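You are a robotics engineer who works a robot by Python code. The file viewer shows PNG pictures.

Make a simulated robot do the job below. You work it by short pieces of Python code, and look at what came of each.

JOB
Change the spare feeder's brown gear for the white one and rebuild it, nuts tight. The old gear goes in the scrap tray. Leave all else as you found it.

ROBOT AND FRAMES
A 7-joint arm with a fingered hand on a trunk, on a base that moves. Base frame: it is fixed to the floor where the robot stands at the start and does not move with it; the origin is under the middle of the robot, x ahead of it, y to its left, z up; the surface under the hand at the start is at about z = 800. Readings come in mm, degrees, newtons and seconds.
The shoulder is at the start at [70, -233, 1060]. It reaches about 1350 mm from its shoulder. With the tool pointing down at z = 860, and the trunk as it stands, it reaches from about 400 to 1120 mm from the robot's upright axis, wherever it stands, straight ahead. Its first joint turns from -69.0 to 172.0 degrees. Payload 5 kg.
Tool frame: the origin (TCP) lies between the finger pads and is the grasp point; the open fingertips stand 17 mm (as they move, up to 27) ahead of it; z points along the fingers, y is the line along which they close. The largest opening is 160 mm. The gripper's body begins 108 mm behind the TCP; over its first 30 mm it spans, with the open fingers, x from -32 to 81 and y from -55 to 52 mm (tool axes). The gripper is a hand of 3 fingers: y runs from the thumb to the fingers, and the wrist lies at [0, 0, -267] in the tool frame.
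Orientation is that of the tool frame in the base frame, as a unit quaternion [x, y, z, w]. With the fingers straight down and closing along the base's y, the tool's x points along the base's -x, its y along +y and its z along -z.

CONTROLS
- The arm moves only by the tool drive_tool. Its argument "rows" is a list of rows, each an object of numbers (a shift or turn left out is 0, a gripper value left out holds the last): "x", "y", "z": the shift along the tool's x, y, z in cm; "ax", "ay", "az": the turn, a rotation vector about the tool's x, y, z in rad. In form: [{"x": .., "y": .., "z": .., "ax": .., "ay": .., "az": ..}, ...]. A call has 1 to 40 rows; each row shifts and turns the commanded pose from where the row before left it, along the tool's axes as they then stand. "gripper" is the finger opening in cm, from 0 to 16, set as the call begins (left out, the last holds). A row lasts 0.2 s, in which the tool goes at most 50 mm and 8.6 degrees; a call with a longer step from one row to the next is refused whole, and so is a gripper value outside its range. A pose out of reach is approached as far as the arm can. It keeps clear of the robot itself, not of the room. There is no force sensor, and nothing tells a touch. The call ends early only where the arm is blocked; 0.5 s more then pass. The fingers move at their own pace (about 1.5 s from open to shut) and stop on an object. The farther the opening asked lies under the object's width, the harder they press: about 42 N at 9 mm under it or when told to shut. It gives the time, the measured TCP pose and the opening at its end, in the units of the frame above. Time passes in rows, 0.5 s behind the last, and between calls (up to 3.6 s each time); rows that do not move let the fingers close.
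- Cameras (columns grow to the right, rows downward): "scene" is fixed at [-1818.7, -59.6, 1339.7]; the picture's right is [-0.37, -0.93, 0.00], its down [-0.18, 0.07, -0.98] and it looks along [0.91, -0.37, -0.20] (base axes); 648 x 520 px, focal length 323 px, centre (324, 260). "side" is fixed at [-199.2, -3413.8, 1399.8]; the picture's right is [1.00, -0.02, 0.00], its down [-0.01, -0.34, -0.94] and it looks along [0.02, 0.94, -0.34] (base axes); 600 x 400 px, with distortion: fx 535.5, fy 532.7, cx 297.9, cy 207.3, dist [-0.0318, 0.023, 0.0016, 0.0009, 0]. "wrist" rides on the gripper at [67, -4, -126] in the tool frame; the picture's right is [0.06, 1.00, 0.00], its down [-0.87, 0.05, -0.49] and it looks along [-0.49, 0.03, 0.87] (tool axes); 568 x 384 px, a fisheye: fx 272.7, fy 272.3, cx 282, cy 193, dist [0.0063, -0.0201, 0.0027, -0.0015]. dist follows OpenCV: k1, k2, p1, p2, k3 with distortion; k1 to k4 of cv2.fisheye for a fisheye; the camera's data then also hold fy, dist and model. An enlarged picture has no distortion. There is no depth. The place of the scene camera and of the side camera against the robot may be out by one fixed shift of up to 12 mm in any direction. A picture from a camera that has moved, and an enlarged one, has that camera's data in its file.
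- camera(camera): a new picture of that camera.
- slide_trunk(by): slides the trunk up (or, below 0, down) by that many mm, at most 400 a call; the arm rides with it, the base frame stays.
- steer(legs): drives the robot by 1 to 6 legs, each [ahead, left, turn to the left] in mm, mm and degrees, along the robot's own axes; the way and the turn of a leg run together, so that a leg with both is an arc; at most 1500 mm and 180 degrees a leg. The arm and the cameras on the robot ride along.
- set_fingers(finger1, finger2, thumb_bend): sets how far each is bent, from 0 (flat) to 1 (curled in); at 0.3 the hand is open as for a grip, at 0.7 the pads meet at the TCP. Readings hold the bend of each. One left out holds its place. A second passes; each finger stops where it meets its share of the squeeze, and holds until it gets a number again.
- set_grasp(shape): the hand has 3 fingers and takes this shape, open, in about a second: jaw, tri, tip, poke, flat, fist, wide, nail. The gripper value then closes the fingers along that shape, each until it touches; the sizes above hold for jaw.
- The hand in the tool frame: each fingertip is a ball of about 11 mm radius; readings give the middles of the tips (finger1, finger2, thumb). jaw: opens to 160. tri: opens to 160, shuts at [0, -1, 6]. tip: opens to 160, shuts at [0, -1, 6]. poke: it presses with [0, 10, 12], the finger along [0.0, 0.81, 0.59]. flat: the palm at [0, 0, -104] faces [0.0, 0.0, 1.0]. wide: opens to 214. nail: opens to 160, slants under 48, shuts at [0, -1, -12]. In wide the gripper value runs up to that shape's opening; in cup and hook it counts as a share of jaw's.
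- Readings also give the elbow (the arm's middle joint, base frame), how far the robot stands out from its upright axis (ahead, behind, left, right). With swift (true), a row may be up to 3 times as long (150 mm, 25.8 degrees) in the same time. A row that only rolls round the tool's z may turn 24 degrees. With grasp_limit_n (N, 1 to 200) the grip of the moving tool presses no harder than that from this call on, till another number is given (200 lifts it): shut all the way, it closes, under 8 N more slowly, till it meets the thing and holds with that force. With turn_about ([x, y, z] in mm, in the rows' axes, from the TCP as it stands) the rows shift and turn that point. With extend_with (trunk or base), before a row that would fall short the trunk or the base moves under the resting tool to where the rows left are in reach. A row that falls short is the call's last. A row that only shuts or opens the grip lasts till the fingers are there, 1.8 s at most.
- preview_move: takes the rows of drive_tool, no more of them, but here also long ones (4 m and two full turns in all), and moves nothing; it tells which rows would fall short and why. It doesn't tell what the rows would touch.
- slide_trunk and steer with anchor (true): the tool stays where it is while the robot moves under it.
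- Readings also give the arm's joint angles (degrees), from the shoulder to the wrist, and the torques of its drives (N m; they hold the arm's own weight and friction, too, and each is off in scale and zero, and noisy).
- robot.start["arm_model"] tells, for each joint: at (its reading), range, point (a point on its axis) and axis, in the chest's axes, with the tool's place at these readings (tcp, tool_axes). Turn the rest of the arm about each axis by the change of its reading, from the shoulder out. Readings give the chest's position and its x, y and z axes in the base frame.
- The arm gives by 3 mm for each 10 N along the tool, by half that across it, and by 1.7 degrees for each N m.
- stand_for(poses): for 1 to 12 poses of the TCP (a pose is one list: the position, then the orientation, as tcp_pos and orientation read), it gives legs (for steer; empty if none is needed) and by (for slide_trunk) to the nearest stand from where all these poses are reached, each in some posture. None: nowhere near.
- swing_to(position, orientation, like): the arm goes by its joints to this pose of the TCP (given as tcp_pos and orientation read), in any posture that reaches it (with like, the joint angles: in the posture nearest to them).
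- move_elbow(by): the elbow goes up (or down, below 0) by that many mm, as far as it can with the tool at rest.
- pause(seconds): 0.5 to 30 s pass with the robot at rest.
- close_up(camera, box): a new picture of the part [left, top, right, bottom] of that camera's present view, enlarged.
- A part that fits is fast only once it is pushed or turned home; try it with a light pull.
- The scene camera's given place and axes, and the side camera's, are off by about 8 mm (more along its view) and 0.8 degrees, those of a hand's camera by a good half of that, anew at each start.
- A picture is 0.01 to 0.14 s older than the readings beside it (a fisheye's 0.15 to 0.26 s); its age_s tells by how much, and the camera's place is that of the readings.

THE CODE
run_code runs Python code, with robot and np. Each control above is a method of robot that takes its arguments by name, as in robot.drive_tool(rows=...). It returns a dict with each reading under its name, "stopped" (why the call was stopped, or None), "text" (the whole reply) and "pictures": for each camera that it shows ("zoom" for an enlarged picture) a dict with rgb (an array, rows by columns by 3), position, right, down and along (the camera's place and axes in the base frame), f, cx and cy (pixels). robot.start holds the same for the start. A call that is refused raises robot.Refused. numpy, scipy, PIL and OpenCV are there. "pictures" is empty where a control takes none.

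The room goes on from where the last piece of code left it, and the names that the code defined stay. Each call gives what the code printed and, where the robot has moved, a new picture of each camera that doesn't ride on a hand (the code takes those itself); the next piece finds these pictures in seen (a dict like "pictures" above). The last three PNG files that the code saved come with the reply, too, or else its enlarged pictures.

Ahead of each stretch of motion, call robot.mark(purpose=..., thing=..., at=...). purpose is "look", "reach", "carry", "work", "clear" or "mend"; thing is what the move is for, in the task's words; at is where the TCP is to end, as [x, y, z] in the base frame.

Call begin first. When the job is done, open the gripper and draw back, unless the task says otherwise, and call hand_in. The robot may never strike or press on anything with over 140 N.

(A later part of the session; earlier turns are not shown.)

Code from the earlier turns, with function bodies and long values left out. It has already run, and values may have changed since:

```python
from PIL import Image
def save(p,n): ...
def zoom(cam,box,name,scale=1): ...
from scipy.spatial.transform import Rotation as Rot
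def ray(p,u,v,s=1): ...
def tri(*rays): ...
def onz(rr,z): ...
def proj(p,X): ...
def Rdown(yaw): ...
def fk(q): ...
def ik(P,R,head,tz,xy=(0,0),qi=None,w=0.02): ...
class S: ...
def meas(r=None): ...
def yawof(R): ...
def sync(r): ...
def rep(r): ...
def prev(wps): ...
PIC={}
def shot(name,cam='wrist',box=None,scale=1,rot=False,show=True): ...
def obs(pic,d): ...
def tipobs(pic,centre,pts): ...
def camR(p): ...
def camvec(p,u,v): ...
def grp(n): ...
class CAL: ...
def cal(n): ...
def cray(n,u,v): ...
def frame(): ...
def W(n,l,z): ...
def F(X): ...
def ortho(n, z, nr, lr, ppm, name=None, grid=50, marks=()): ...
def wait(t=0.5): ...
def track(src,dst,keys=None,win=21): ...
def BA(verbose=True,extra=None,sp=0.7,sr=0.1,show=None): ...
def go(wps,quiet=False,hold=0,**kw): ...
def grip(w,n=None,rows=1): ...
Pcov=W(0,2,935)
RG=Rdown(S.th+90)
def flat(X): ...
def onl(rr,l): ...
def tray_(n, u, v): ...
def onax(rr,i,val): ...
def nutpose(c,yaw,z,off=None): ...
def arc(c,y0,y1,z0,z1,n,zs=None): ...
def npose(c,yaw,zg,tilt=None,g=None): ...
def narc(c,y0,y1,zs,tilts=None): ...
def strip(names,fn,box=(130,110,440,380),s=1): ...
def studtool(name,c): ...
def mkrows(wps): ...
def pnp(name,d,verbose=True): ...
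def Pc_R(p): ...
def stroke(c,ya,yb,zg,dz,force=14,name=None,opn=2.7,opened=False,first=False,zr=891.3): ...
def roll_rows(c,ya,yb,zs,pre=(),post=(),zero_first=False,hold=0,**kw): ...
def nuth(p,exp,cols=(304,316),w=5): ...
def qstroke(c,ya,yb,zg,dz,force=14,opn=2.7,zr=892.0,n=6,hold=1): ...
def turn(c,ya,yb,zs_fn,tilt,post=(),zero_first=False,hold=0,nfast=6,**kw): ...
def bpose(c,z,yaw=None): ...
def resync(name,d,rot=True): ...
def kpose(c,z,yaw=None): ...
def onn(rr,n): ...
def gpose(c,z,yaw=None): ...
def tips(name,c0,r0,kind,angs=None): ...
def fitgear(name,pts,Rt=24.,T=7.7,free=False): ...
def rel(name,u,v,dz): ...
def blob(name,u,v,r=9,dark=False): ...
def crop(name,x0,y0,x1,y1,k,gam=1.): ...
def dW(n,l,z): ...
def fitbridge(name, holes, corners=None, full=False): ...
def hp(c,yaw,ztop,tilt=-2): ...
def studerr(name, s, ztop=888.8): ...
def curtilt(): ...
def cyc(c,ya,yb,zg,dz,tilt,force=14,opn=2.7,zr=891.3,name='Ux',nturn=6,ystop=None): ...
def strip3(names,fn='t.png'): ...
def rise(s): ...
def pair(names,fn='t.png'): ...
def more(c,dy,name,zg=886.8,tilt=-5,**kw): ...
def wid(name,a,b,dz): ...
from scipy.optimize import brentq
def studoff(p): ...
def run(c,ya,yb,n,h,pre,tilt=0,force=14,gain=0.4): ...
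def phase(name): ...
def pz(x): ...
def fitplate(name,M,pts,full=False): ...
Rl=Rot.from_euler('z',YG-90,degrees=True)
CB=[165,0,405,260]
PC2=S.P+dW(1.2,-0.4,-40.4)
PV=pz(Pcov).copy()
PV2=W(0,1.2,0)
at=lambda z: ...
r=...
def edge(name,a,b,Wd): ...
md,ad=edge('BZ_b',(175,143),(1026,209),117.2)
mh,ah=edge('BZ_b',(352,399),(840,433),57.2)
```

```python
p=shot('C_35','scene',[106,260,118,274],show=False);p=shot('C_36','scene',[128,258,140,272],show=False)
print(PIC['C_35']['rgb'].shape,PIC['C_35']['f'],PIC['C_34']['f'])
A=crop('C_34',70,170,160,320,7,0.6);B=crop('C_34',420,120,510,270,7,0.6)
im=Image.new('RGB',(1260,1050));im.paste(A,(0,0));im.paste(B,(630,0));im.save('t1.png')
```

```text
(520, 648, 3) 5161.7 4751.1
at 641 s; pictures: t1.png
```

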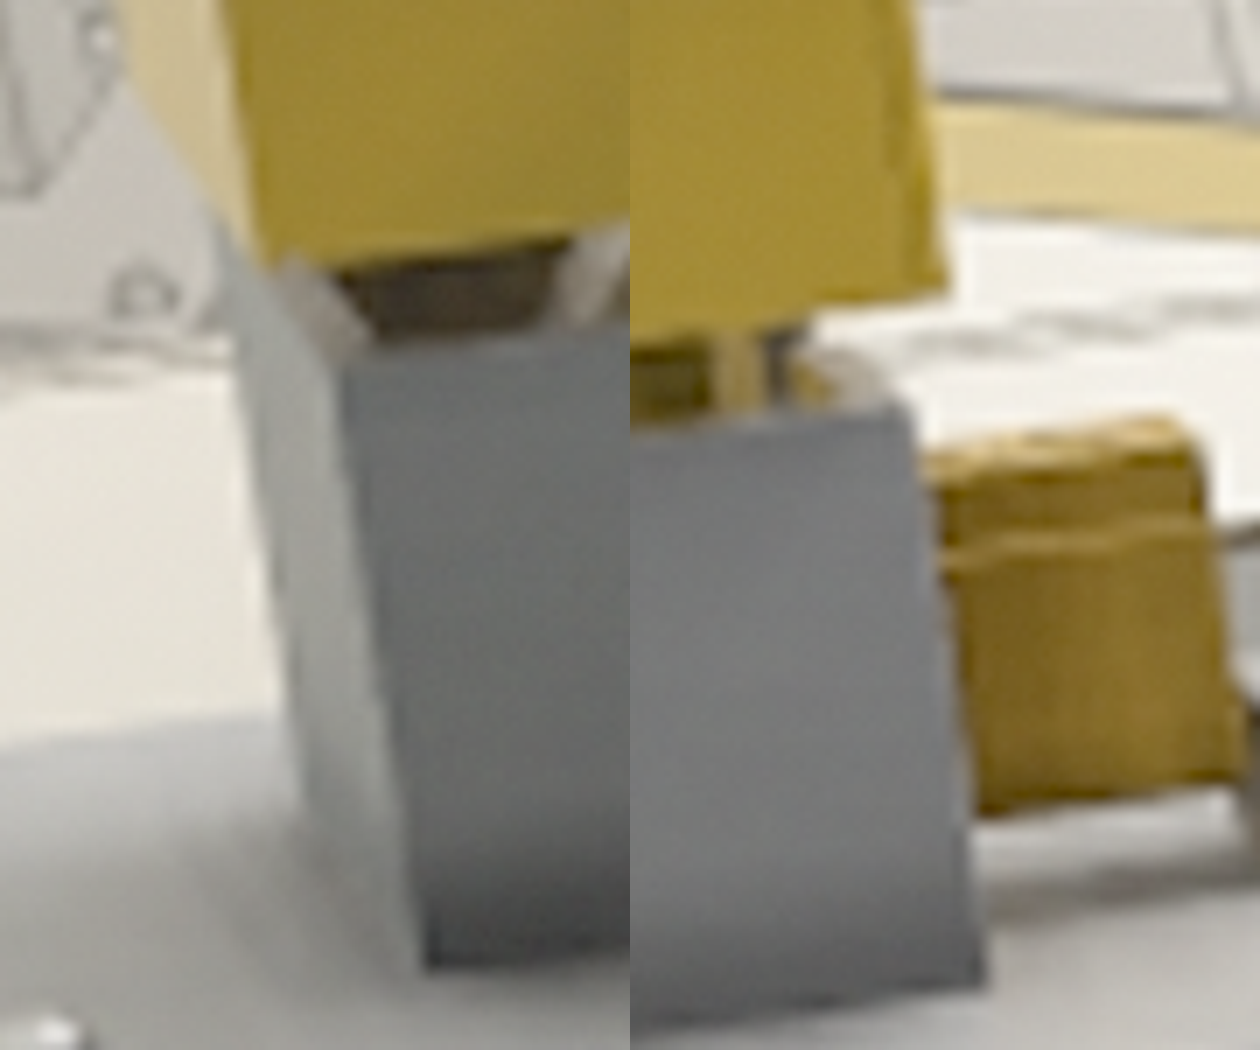

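```python
A=crop('S_52',140,70,200,200,8,0.7);B=crop('S_52',250,100,310,230,8,0.7);C=crop('S_52',360,100,420,230,8,0.7)
im=Image.new('RGB',(1440,1040));im.paste(A,(0,0));im.paste(B,(480,0));im.paste(C,(960,0));im.save('t1.png')
```

```text
at 641 s; pictures: t1.png
```

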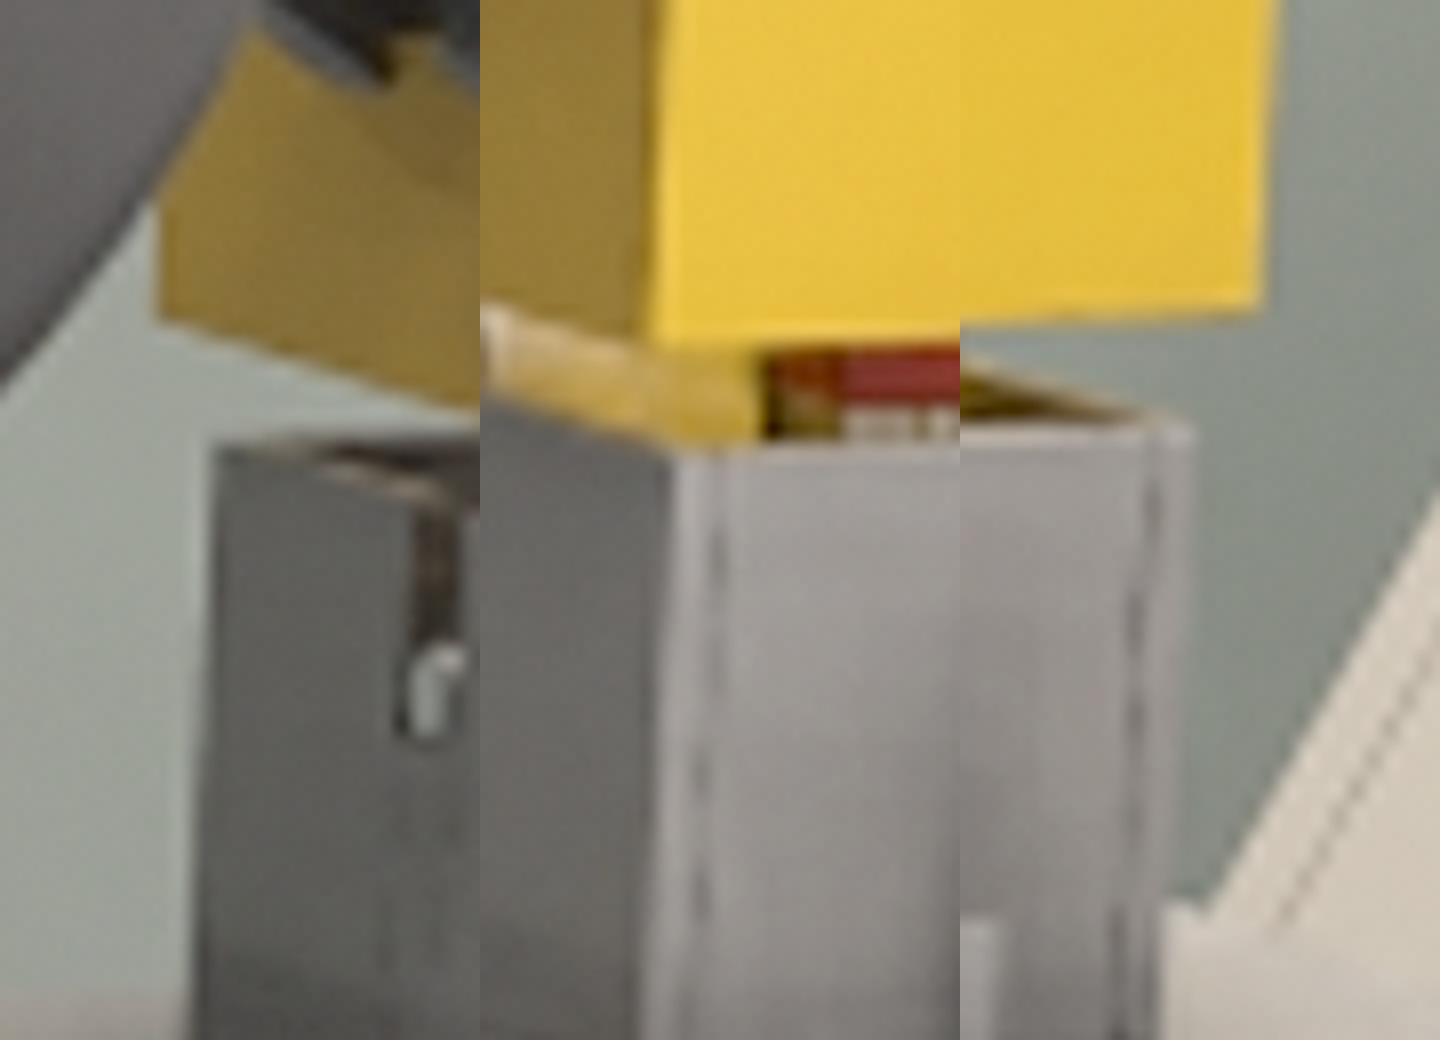

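```python
Rc_=Rot.from_euler('z',0.2,degrees=True)*S.R
P1=S.P+dW(-0.13,-0.45,-3.0)
r=go([(P1,Rc_,5),(P1+[0,0,-8.0],Rc_,2)],hold=1);print(r['fingertips'])
p=shot('CD_a','wrist',CB,scale=2)
p=shot('S_53','side',[362,84,392,104],scale=2)
```

```text
t 642.5 P [392.3 344.2 966.1] err [ 0.6 -1.4  1.6] yaw 106.3 rerr [ 0.2 -0.4 -0.4] w 57.0 stop None 
   q [133.8, 15.8, -108.3, 116.3, -66.0, 34.7, 34.4] tq [45.85, 5.48, 12.35, -4.55, 0.23, 0.18, -0.03]
[[15.3, 39.0, 7.3], [-15.2, 38.4, 5.8], [-0.3, -40.1, 5.0]]
at 643 s; pictures: scene, side, CD_a.png, S_53.png
```

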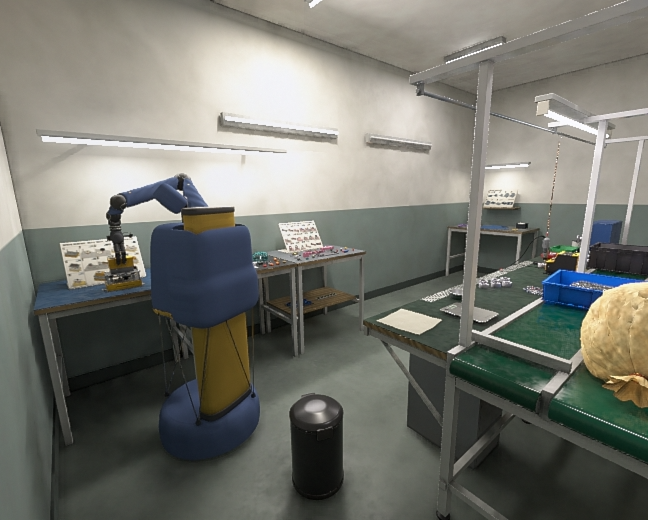

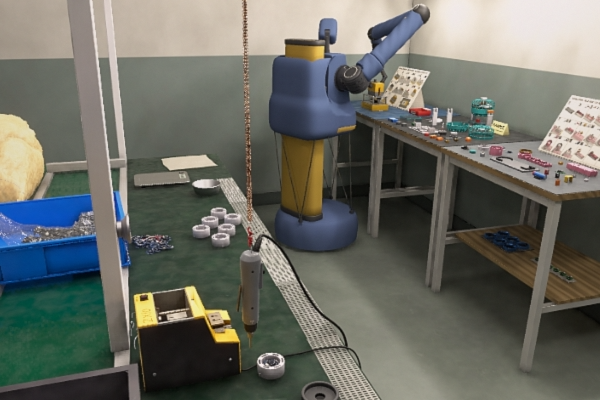

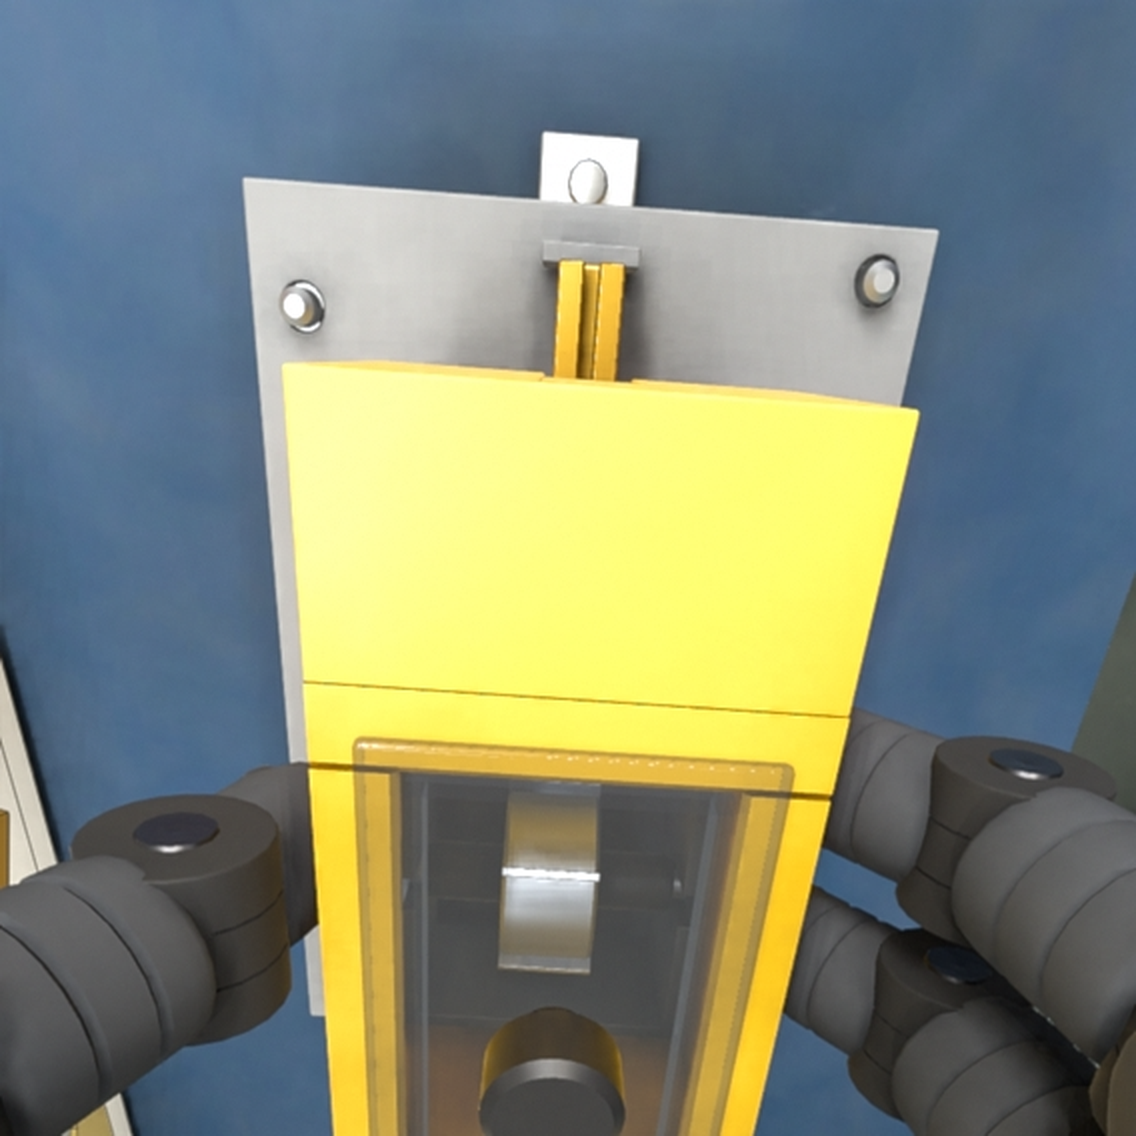

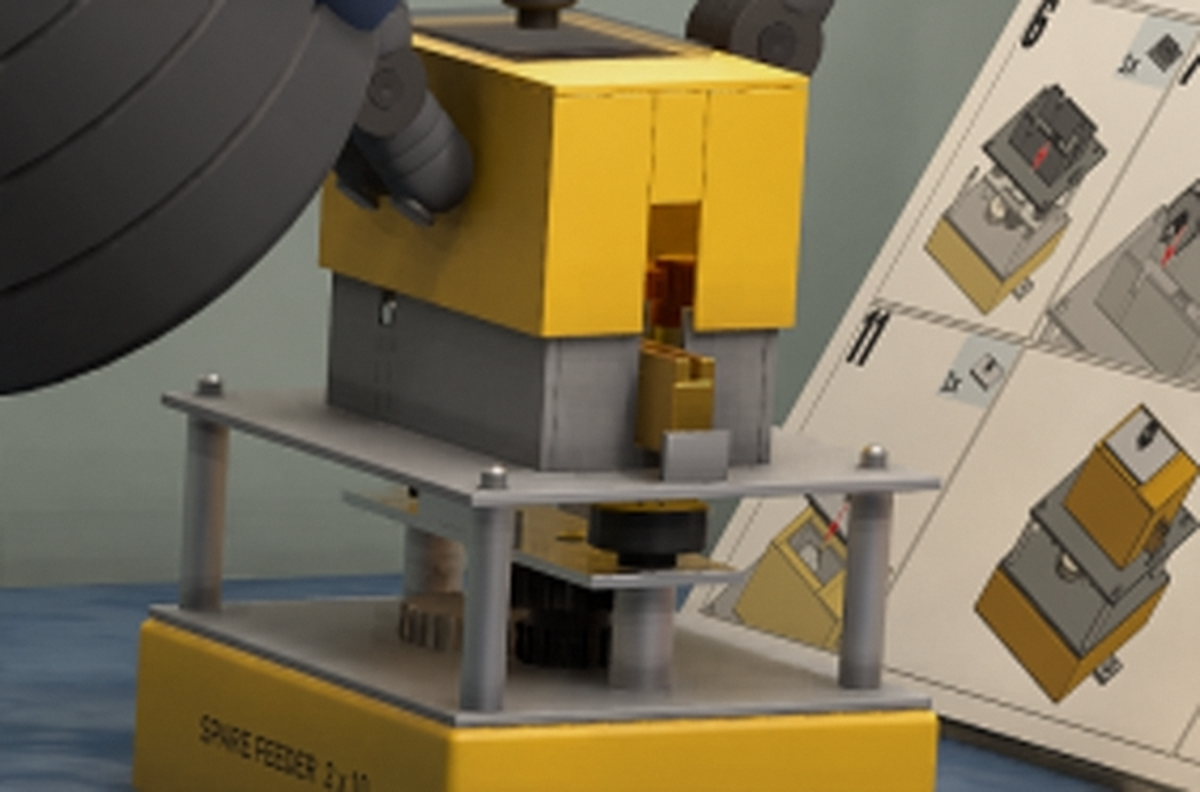

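```python
P1=S.P+dW(-0.3,0.1,0)
r=go([(P1+[0,0,-24],Rc_,4.8),(P1+[0,0,-31.3],Rc_,2.5)],hold=1);print(r['fingertips'])
p=shot('CE_a','wrist',CB,scale=2)
p=shot('S_54','side',[362,84,392,104],scale=2)
```

```text
t 644.6 P [391.1 344.7 933.2] err [-0.3 -0.9  0. ] yaw 106.3 rerr [ 0.2 -0.4 -0.4] w 57.0 stop None 
   q [131.8, 15.5, -109.2, 117.5, -64.9, 31.8, 35.6] tq [47.5, 4.71, 11.84, -3.51, 0.52, 0.08, -0.11]
[[15.3, 39.0, 7.3], [-15.2, 38.4, 5.8], [-0.3, -40.1, 5.0]]
at 645 s; pictures: scene, side, CE_a.png, S_54.png
```

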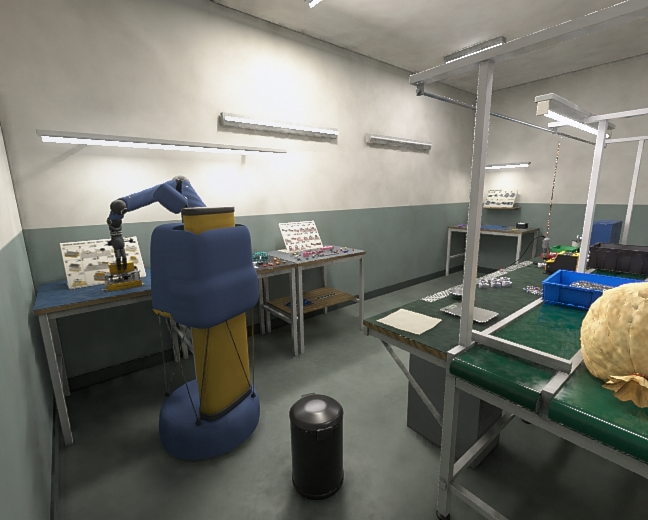

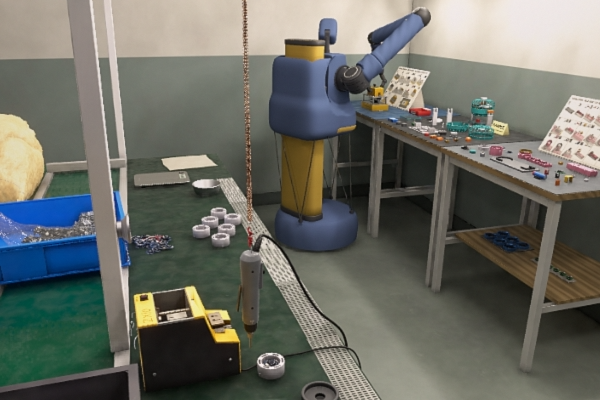

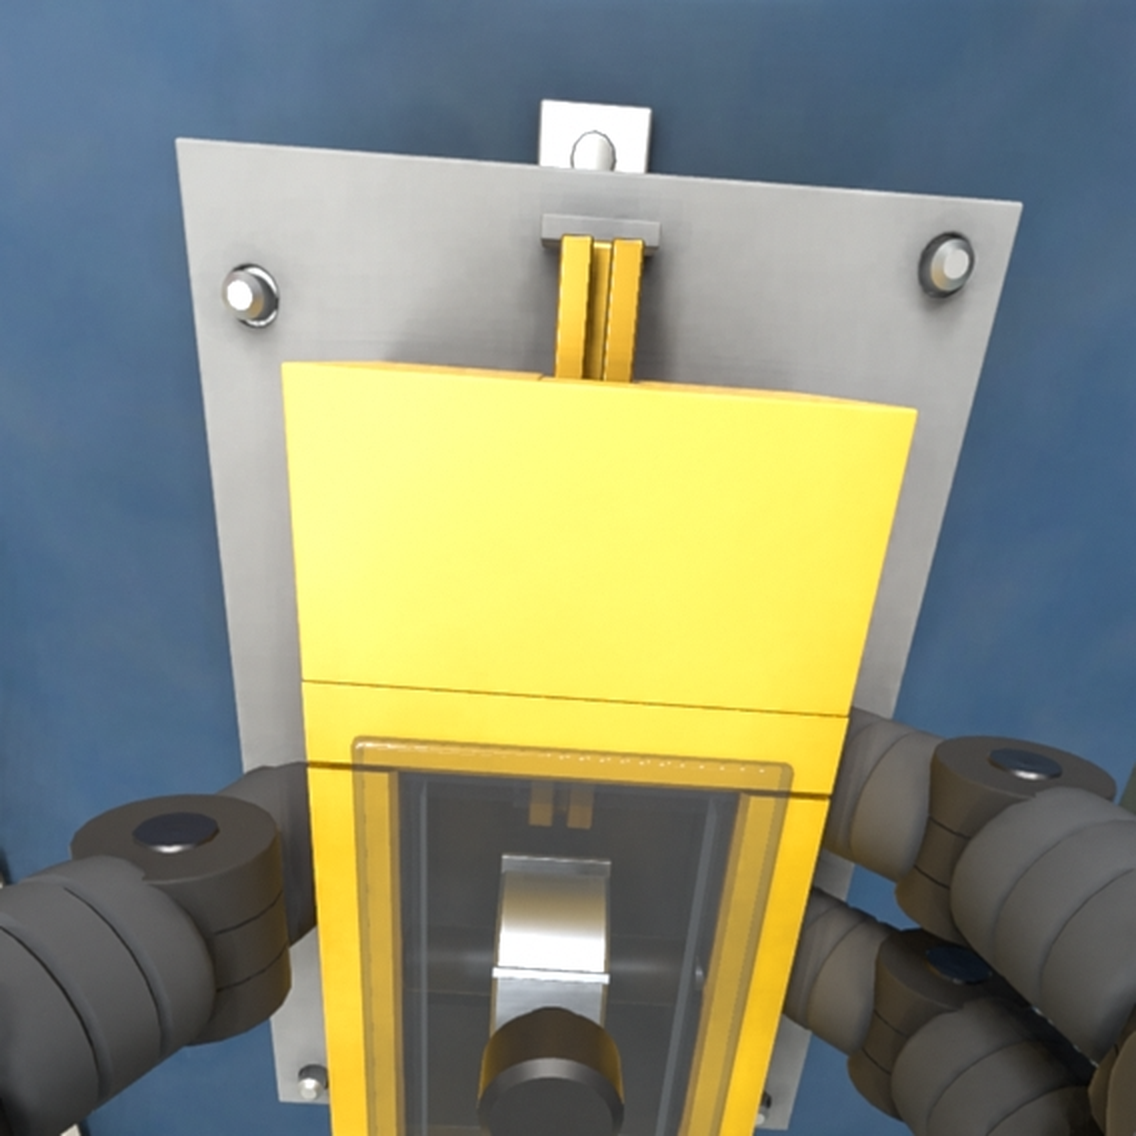

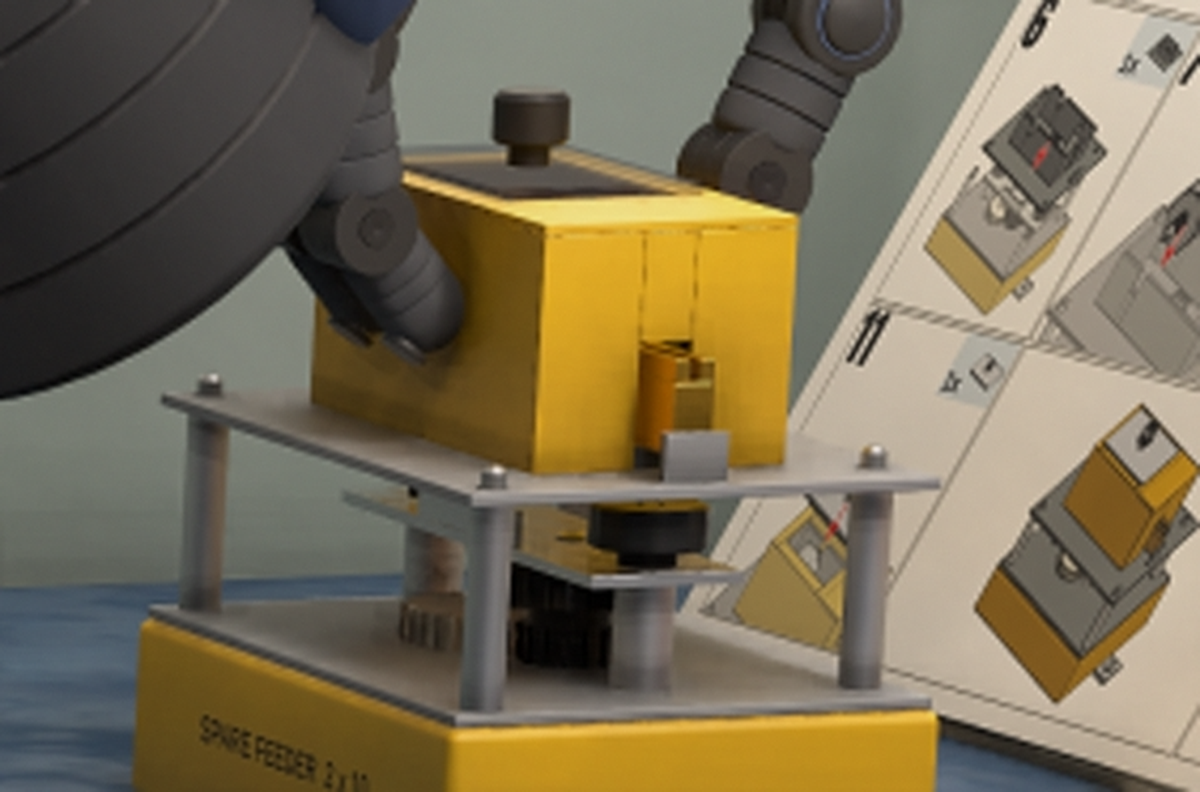

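```python
END=W(-110,-40,1075)
robot.mark(purpose='clear',thing='cover',at=[float(v) for v in END])
r=grip(9.5,20,rows=1)
Pn=S.P.copy()
r=go([(Pn+[0,0,18],Rc_,18),(Pn+[0,0,75],RG,30),(W(-30,-10,1050),RG,45),(END,RG,45)],hold=2)
p=shot('CF_a','wrist',None,scale=2)
p=shot('S_55','side',[355,80,430,125],scale=2)
p=shot('C_37','scene',[98,254,150,296],scale=2)
```

```text
t 646.0 P [391.1 344.9 933.7] err [-0.3 -0.7  0.5] yaw 106.3 rerr [ 0.2 -0.4 -0.4] w 95.3 stop None 
   q [131.8, 15.5, -109.2, 117.4, -64.9, 31.8, 35.6] tq [47.26, 5.99, 11.08, -4.28, 0.21, 0.25, 0.17]
   tips [[15.1, 57.7, 7.2], [-14.8, 58.4, 7.2], [0.1, -60.4, 4.2]] [0.46, 0.46, 0.47]
t 648.0 P [ 298.6  274.7 1074.2] err [ 0.7 -0.6 -0.8] yaw 106.3 rerr [ 0.3 -0.4 -0.2] w 95.6 stop None 
   q [142.9, 18.1, -97.4, 122.4, -67.9, 46.3, 43.7] tq [35.9, 5.54, 10.74, -6.53, 0.55, -0.21, 0.13]
at 648 s; pictures: scene, side, CF_a.png, S_55.png, C_37.png
```

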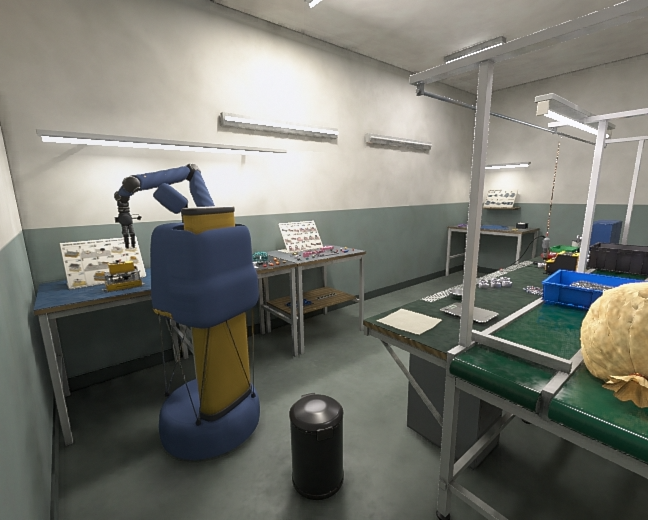

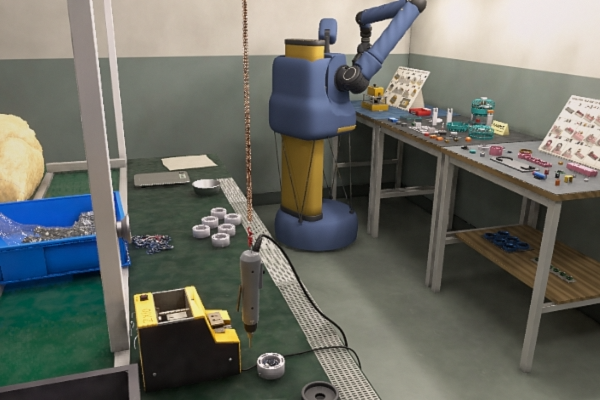

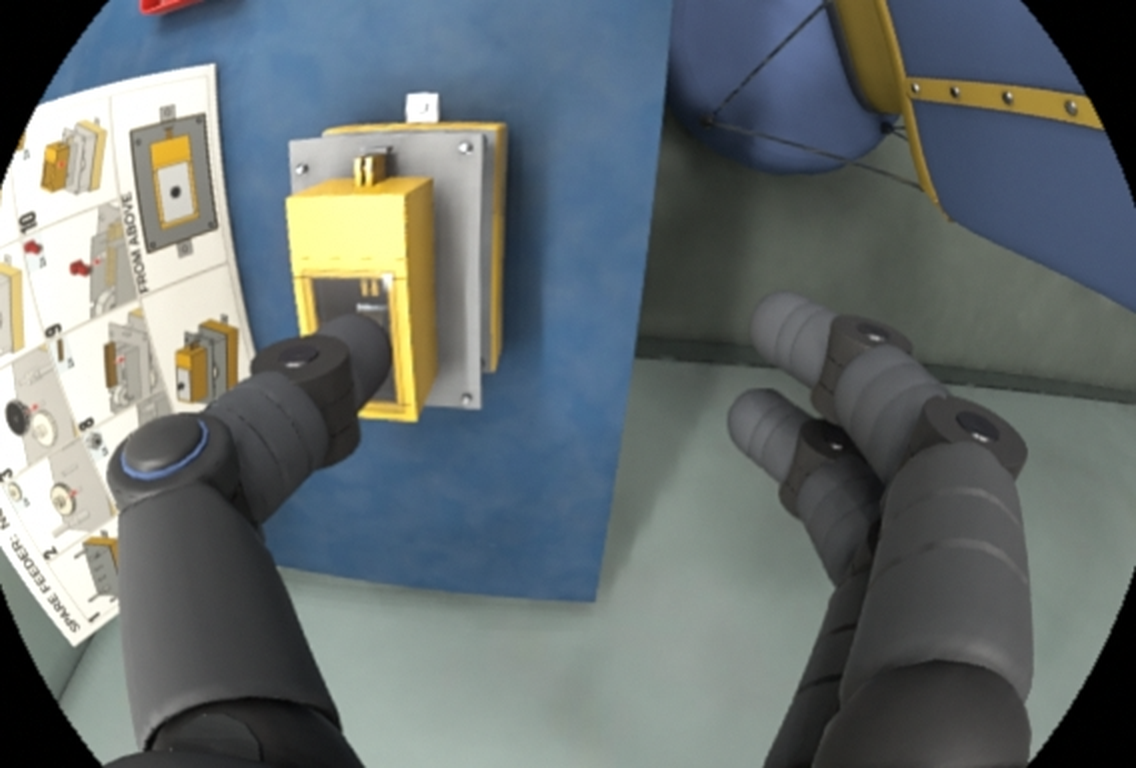

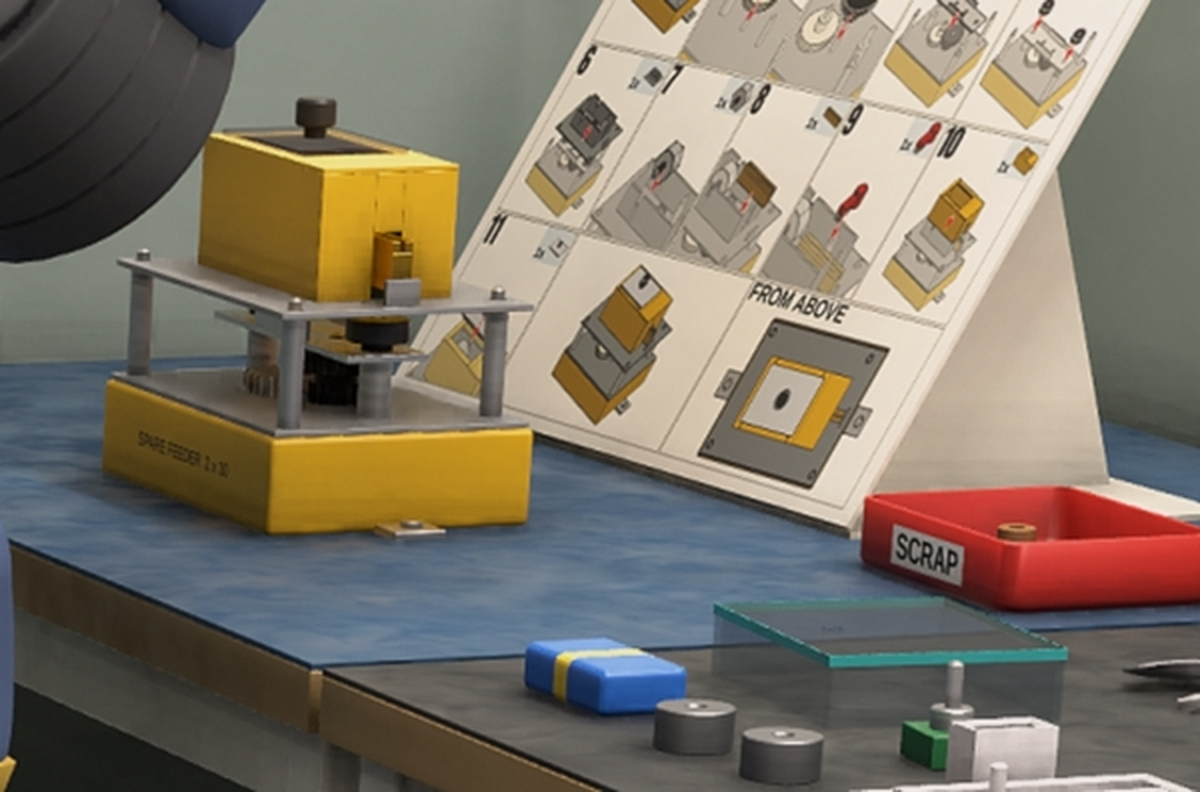

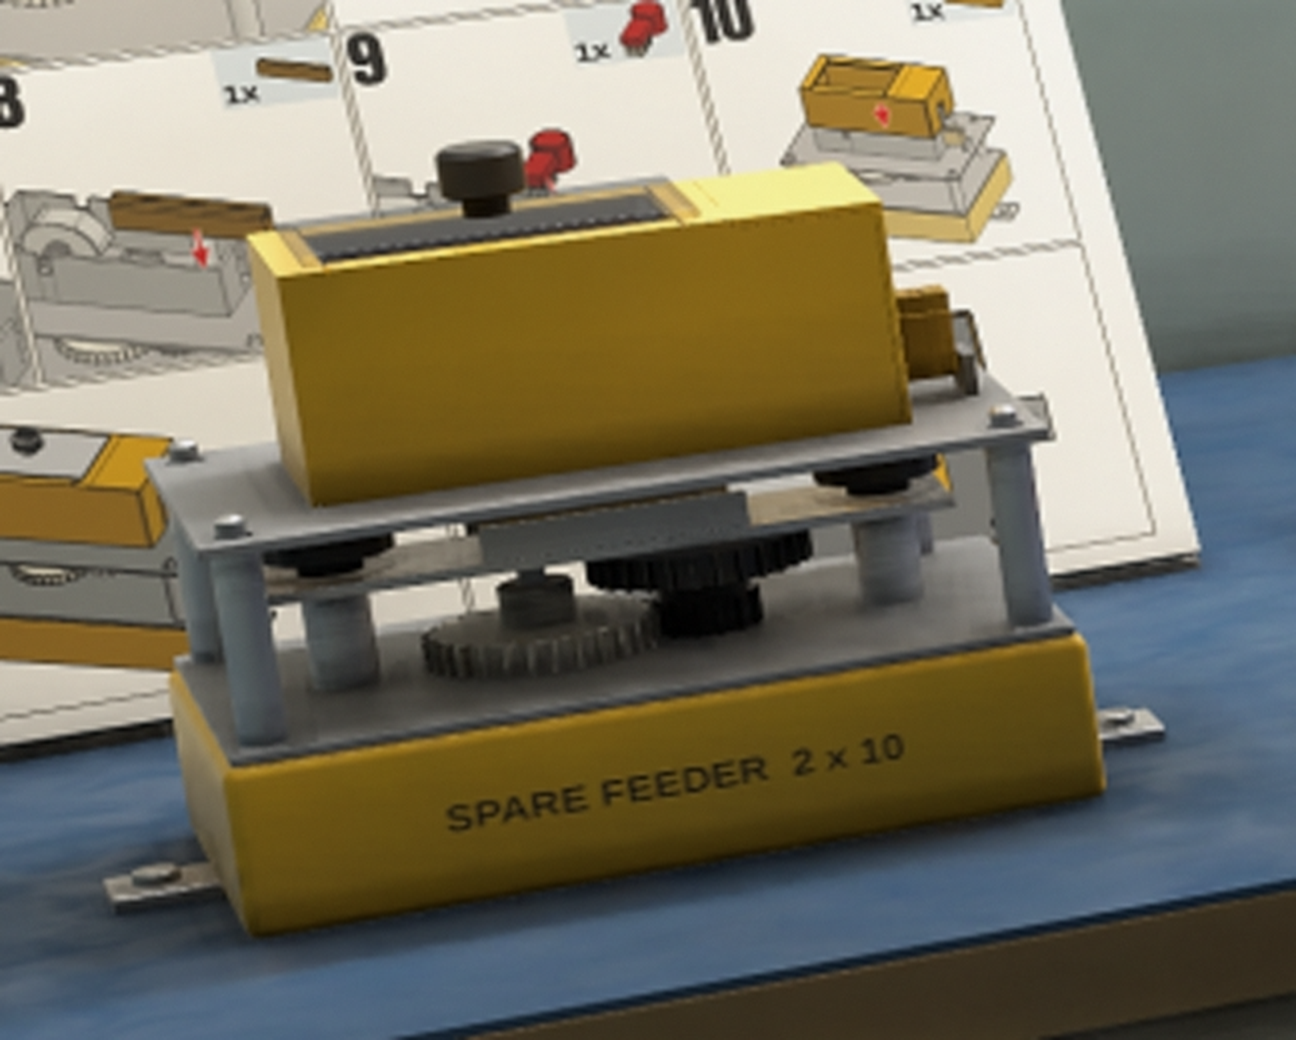

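```python
p=shot('C_38','scene',[56,232,150,292],scale=2)
st=robot.start['pictures']
now=robot.camera(camera='side')['pictures']['side']['rgb']
a=Image.fromarray(np.asarray(st['side']['rgb']).astype('uint8')).crop((350,60,600,200)).resize((1250,700),Image.LANCZOS)
b=Image.fromarray(np.asarray(now).astype('uint8')).crop((350,60,600,200)).resize((1250,700),Image.LANCZOS)
im=Image.new('RGB',(1250,1400));im.paste(a,(0,0));im.paste(b,(0,700));im.save('t1.png')
im=Image.fromarray(np.asarray(PIC['C_0']['rgb']).astype('uint8'));im.resize((im.width*2,im.height*2),Image.LANCZOS).save('t2.png')
```

```text
at 648 s; pictures: C_38.png, t1.png, t2.png
```

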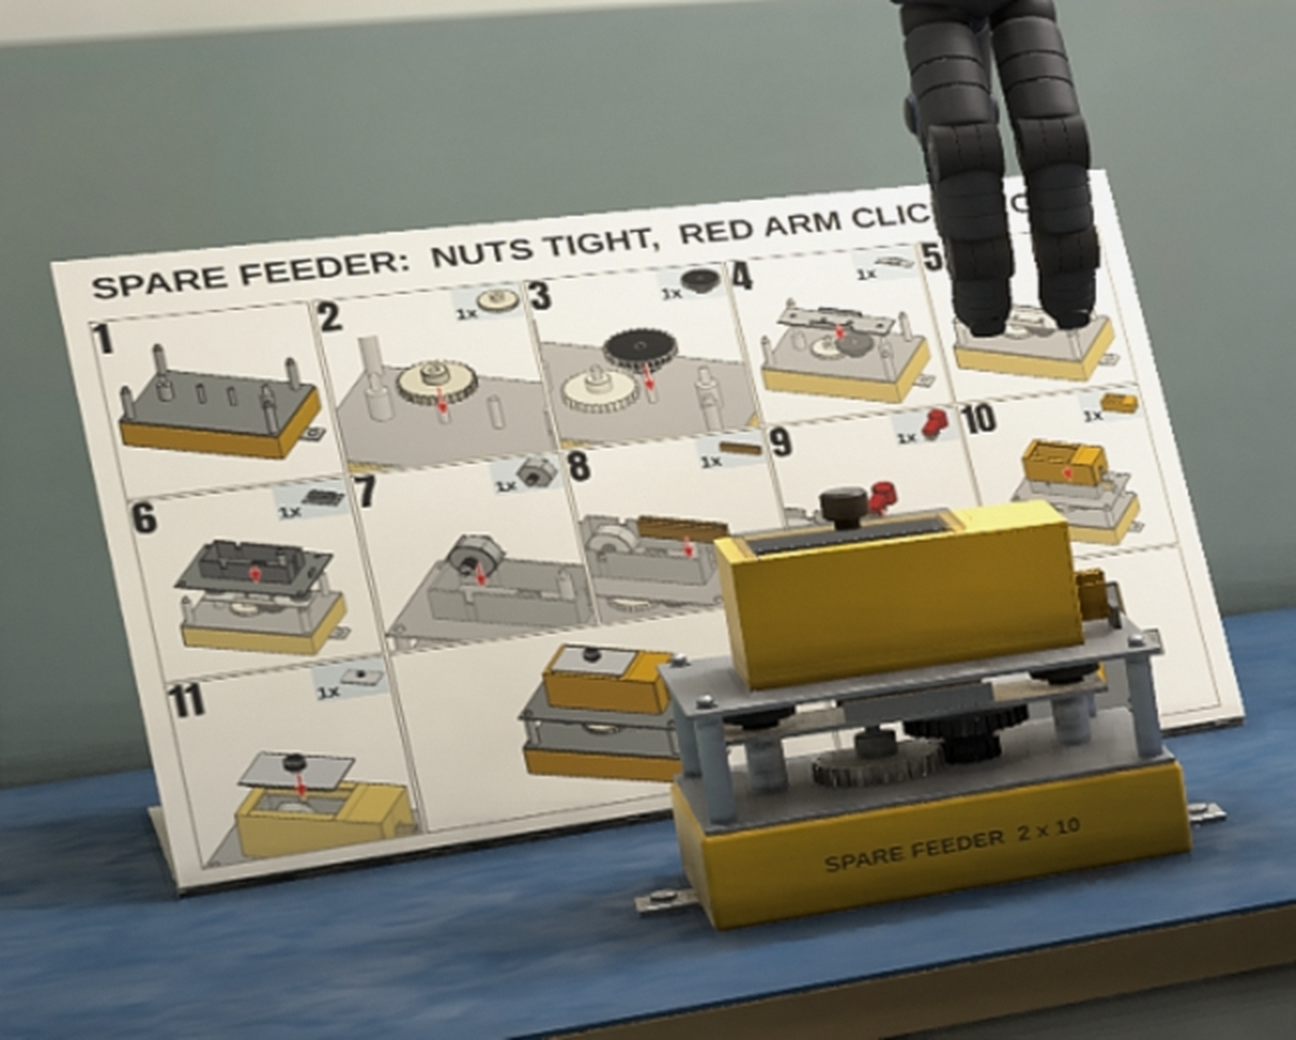

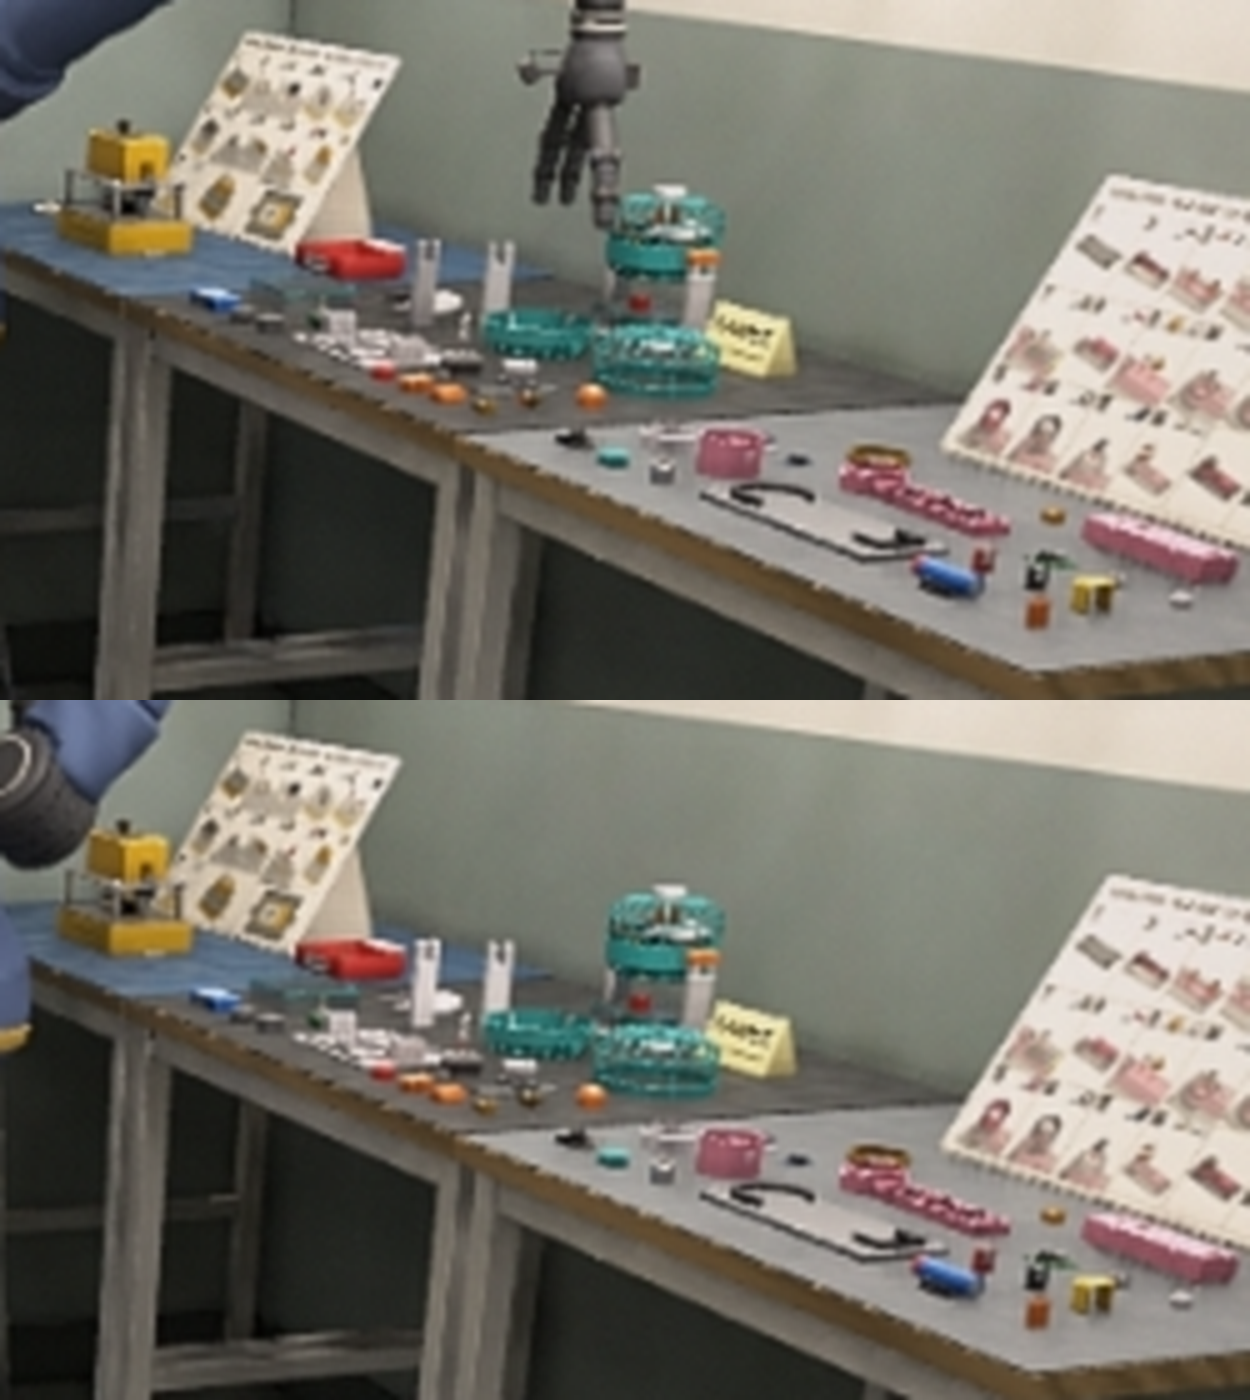

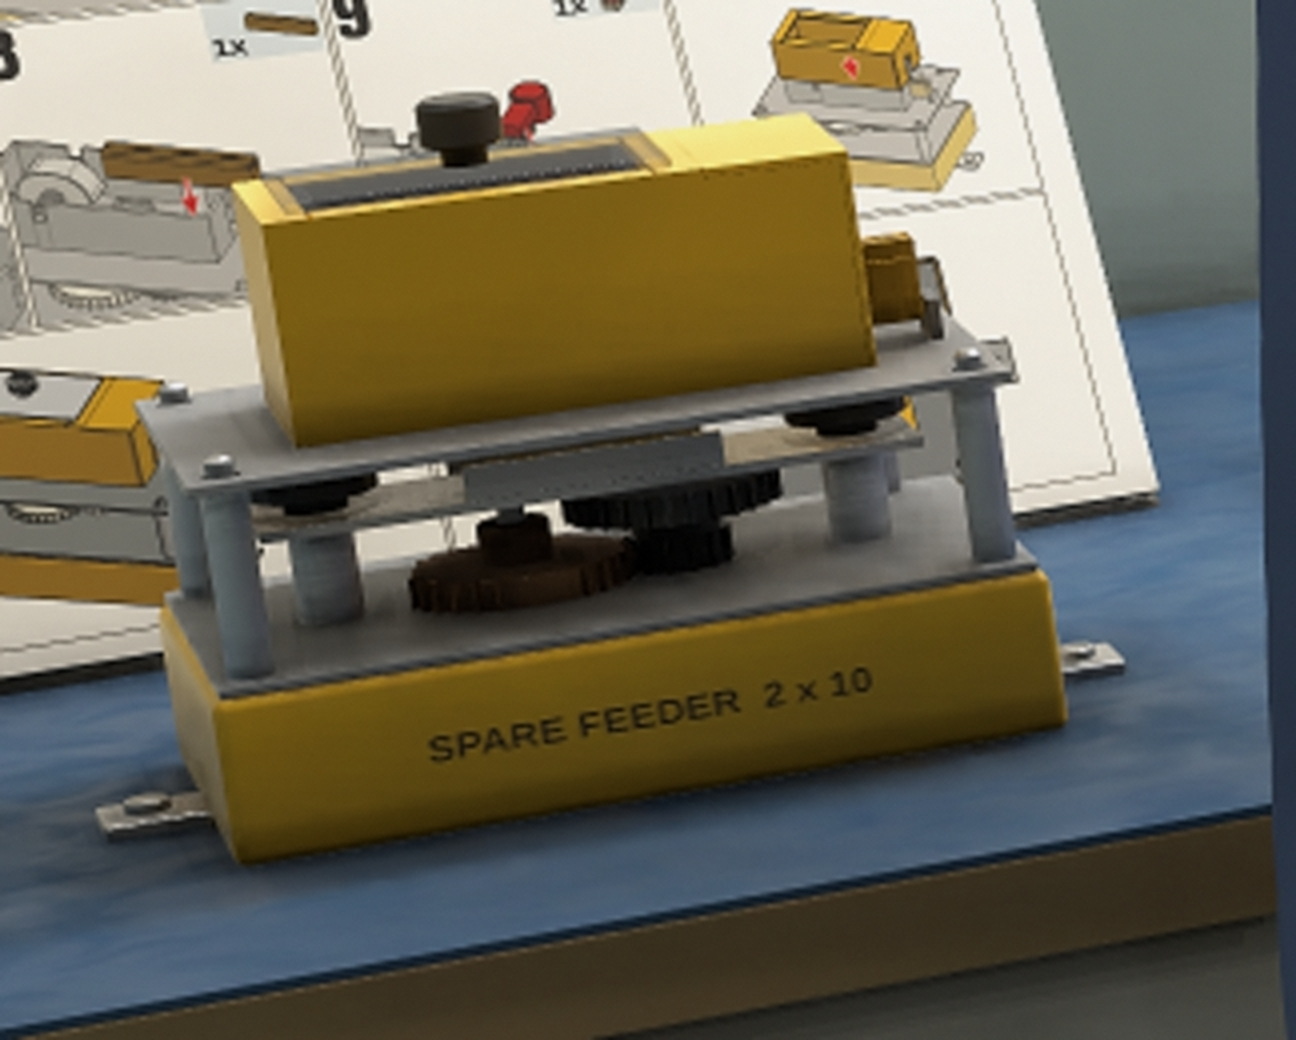

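Request:
hand_in()

```text
Handed in.
```

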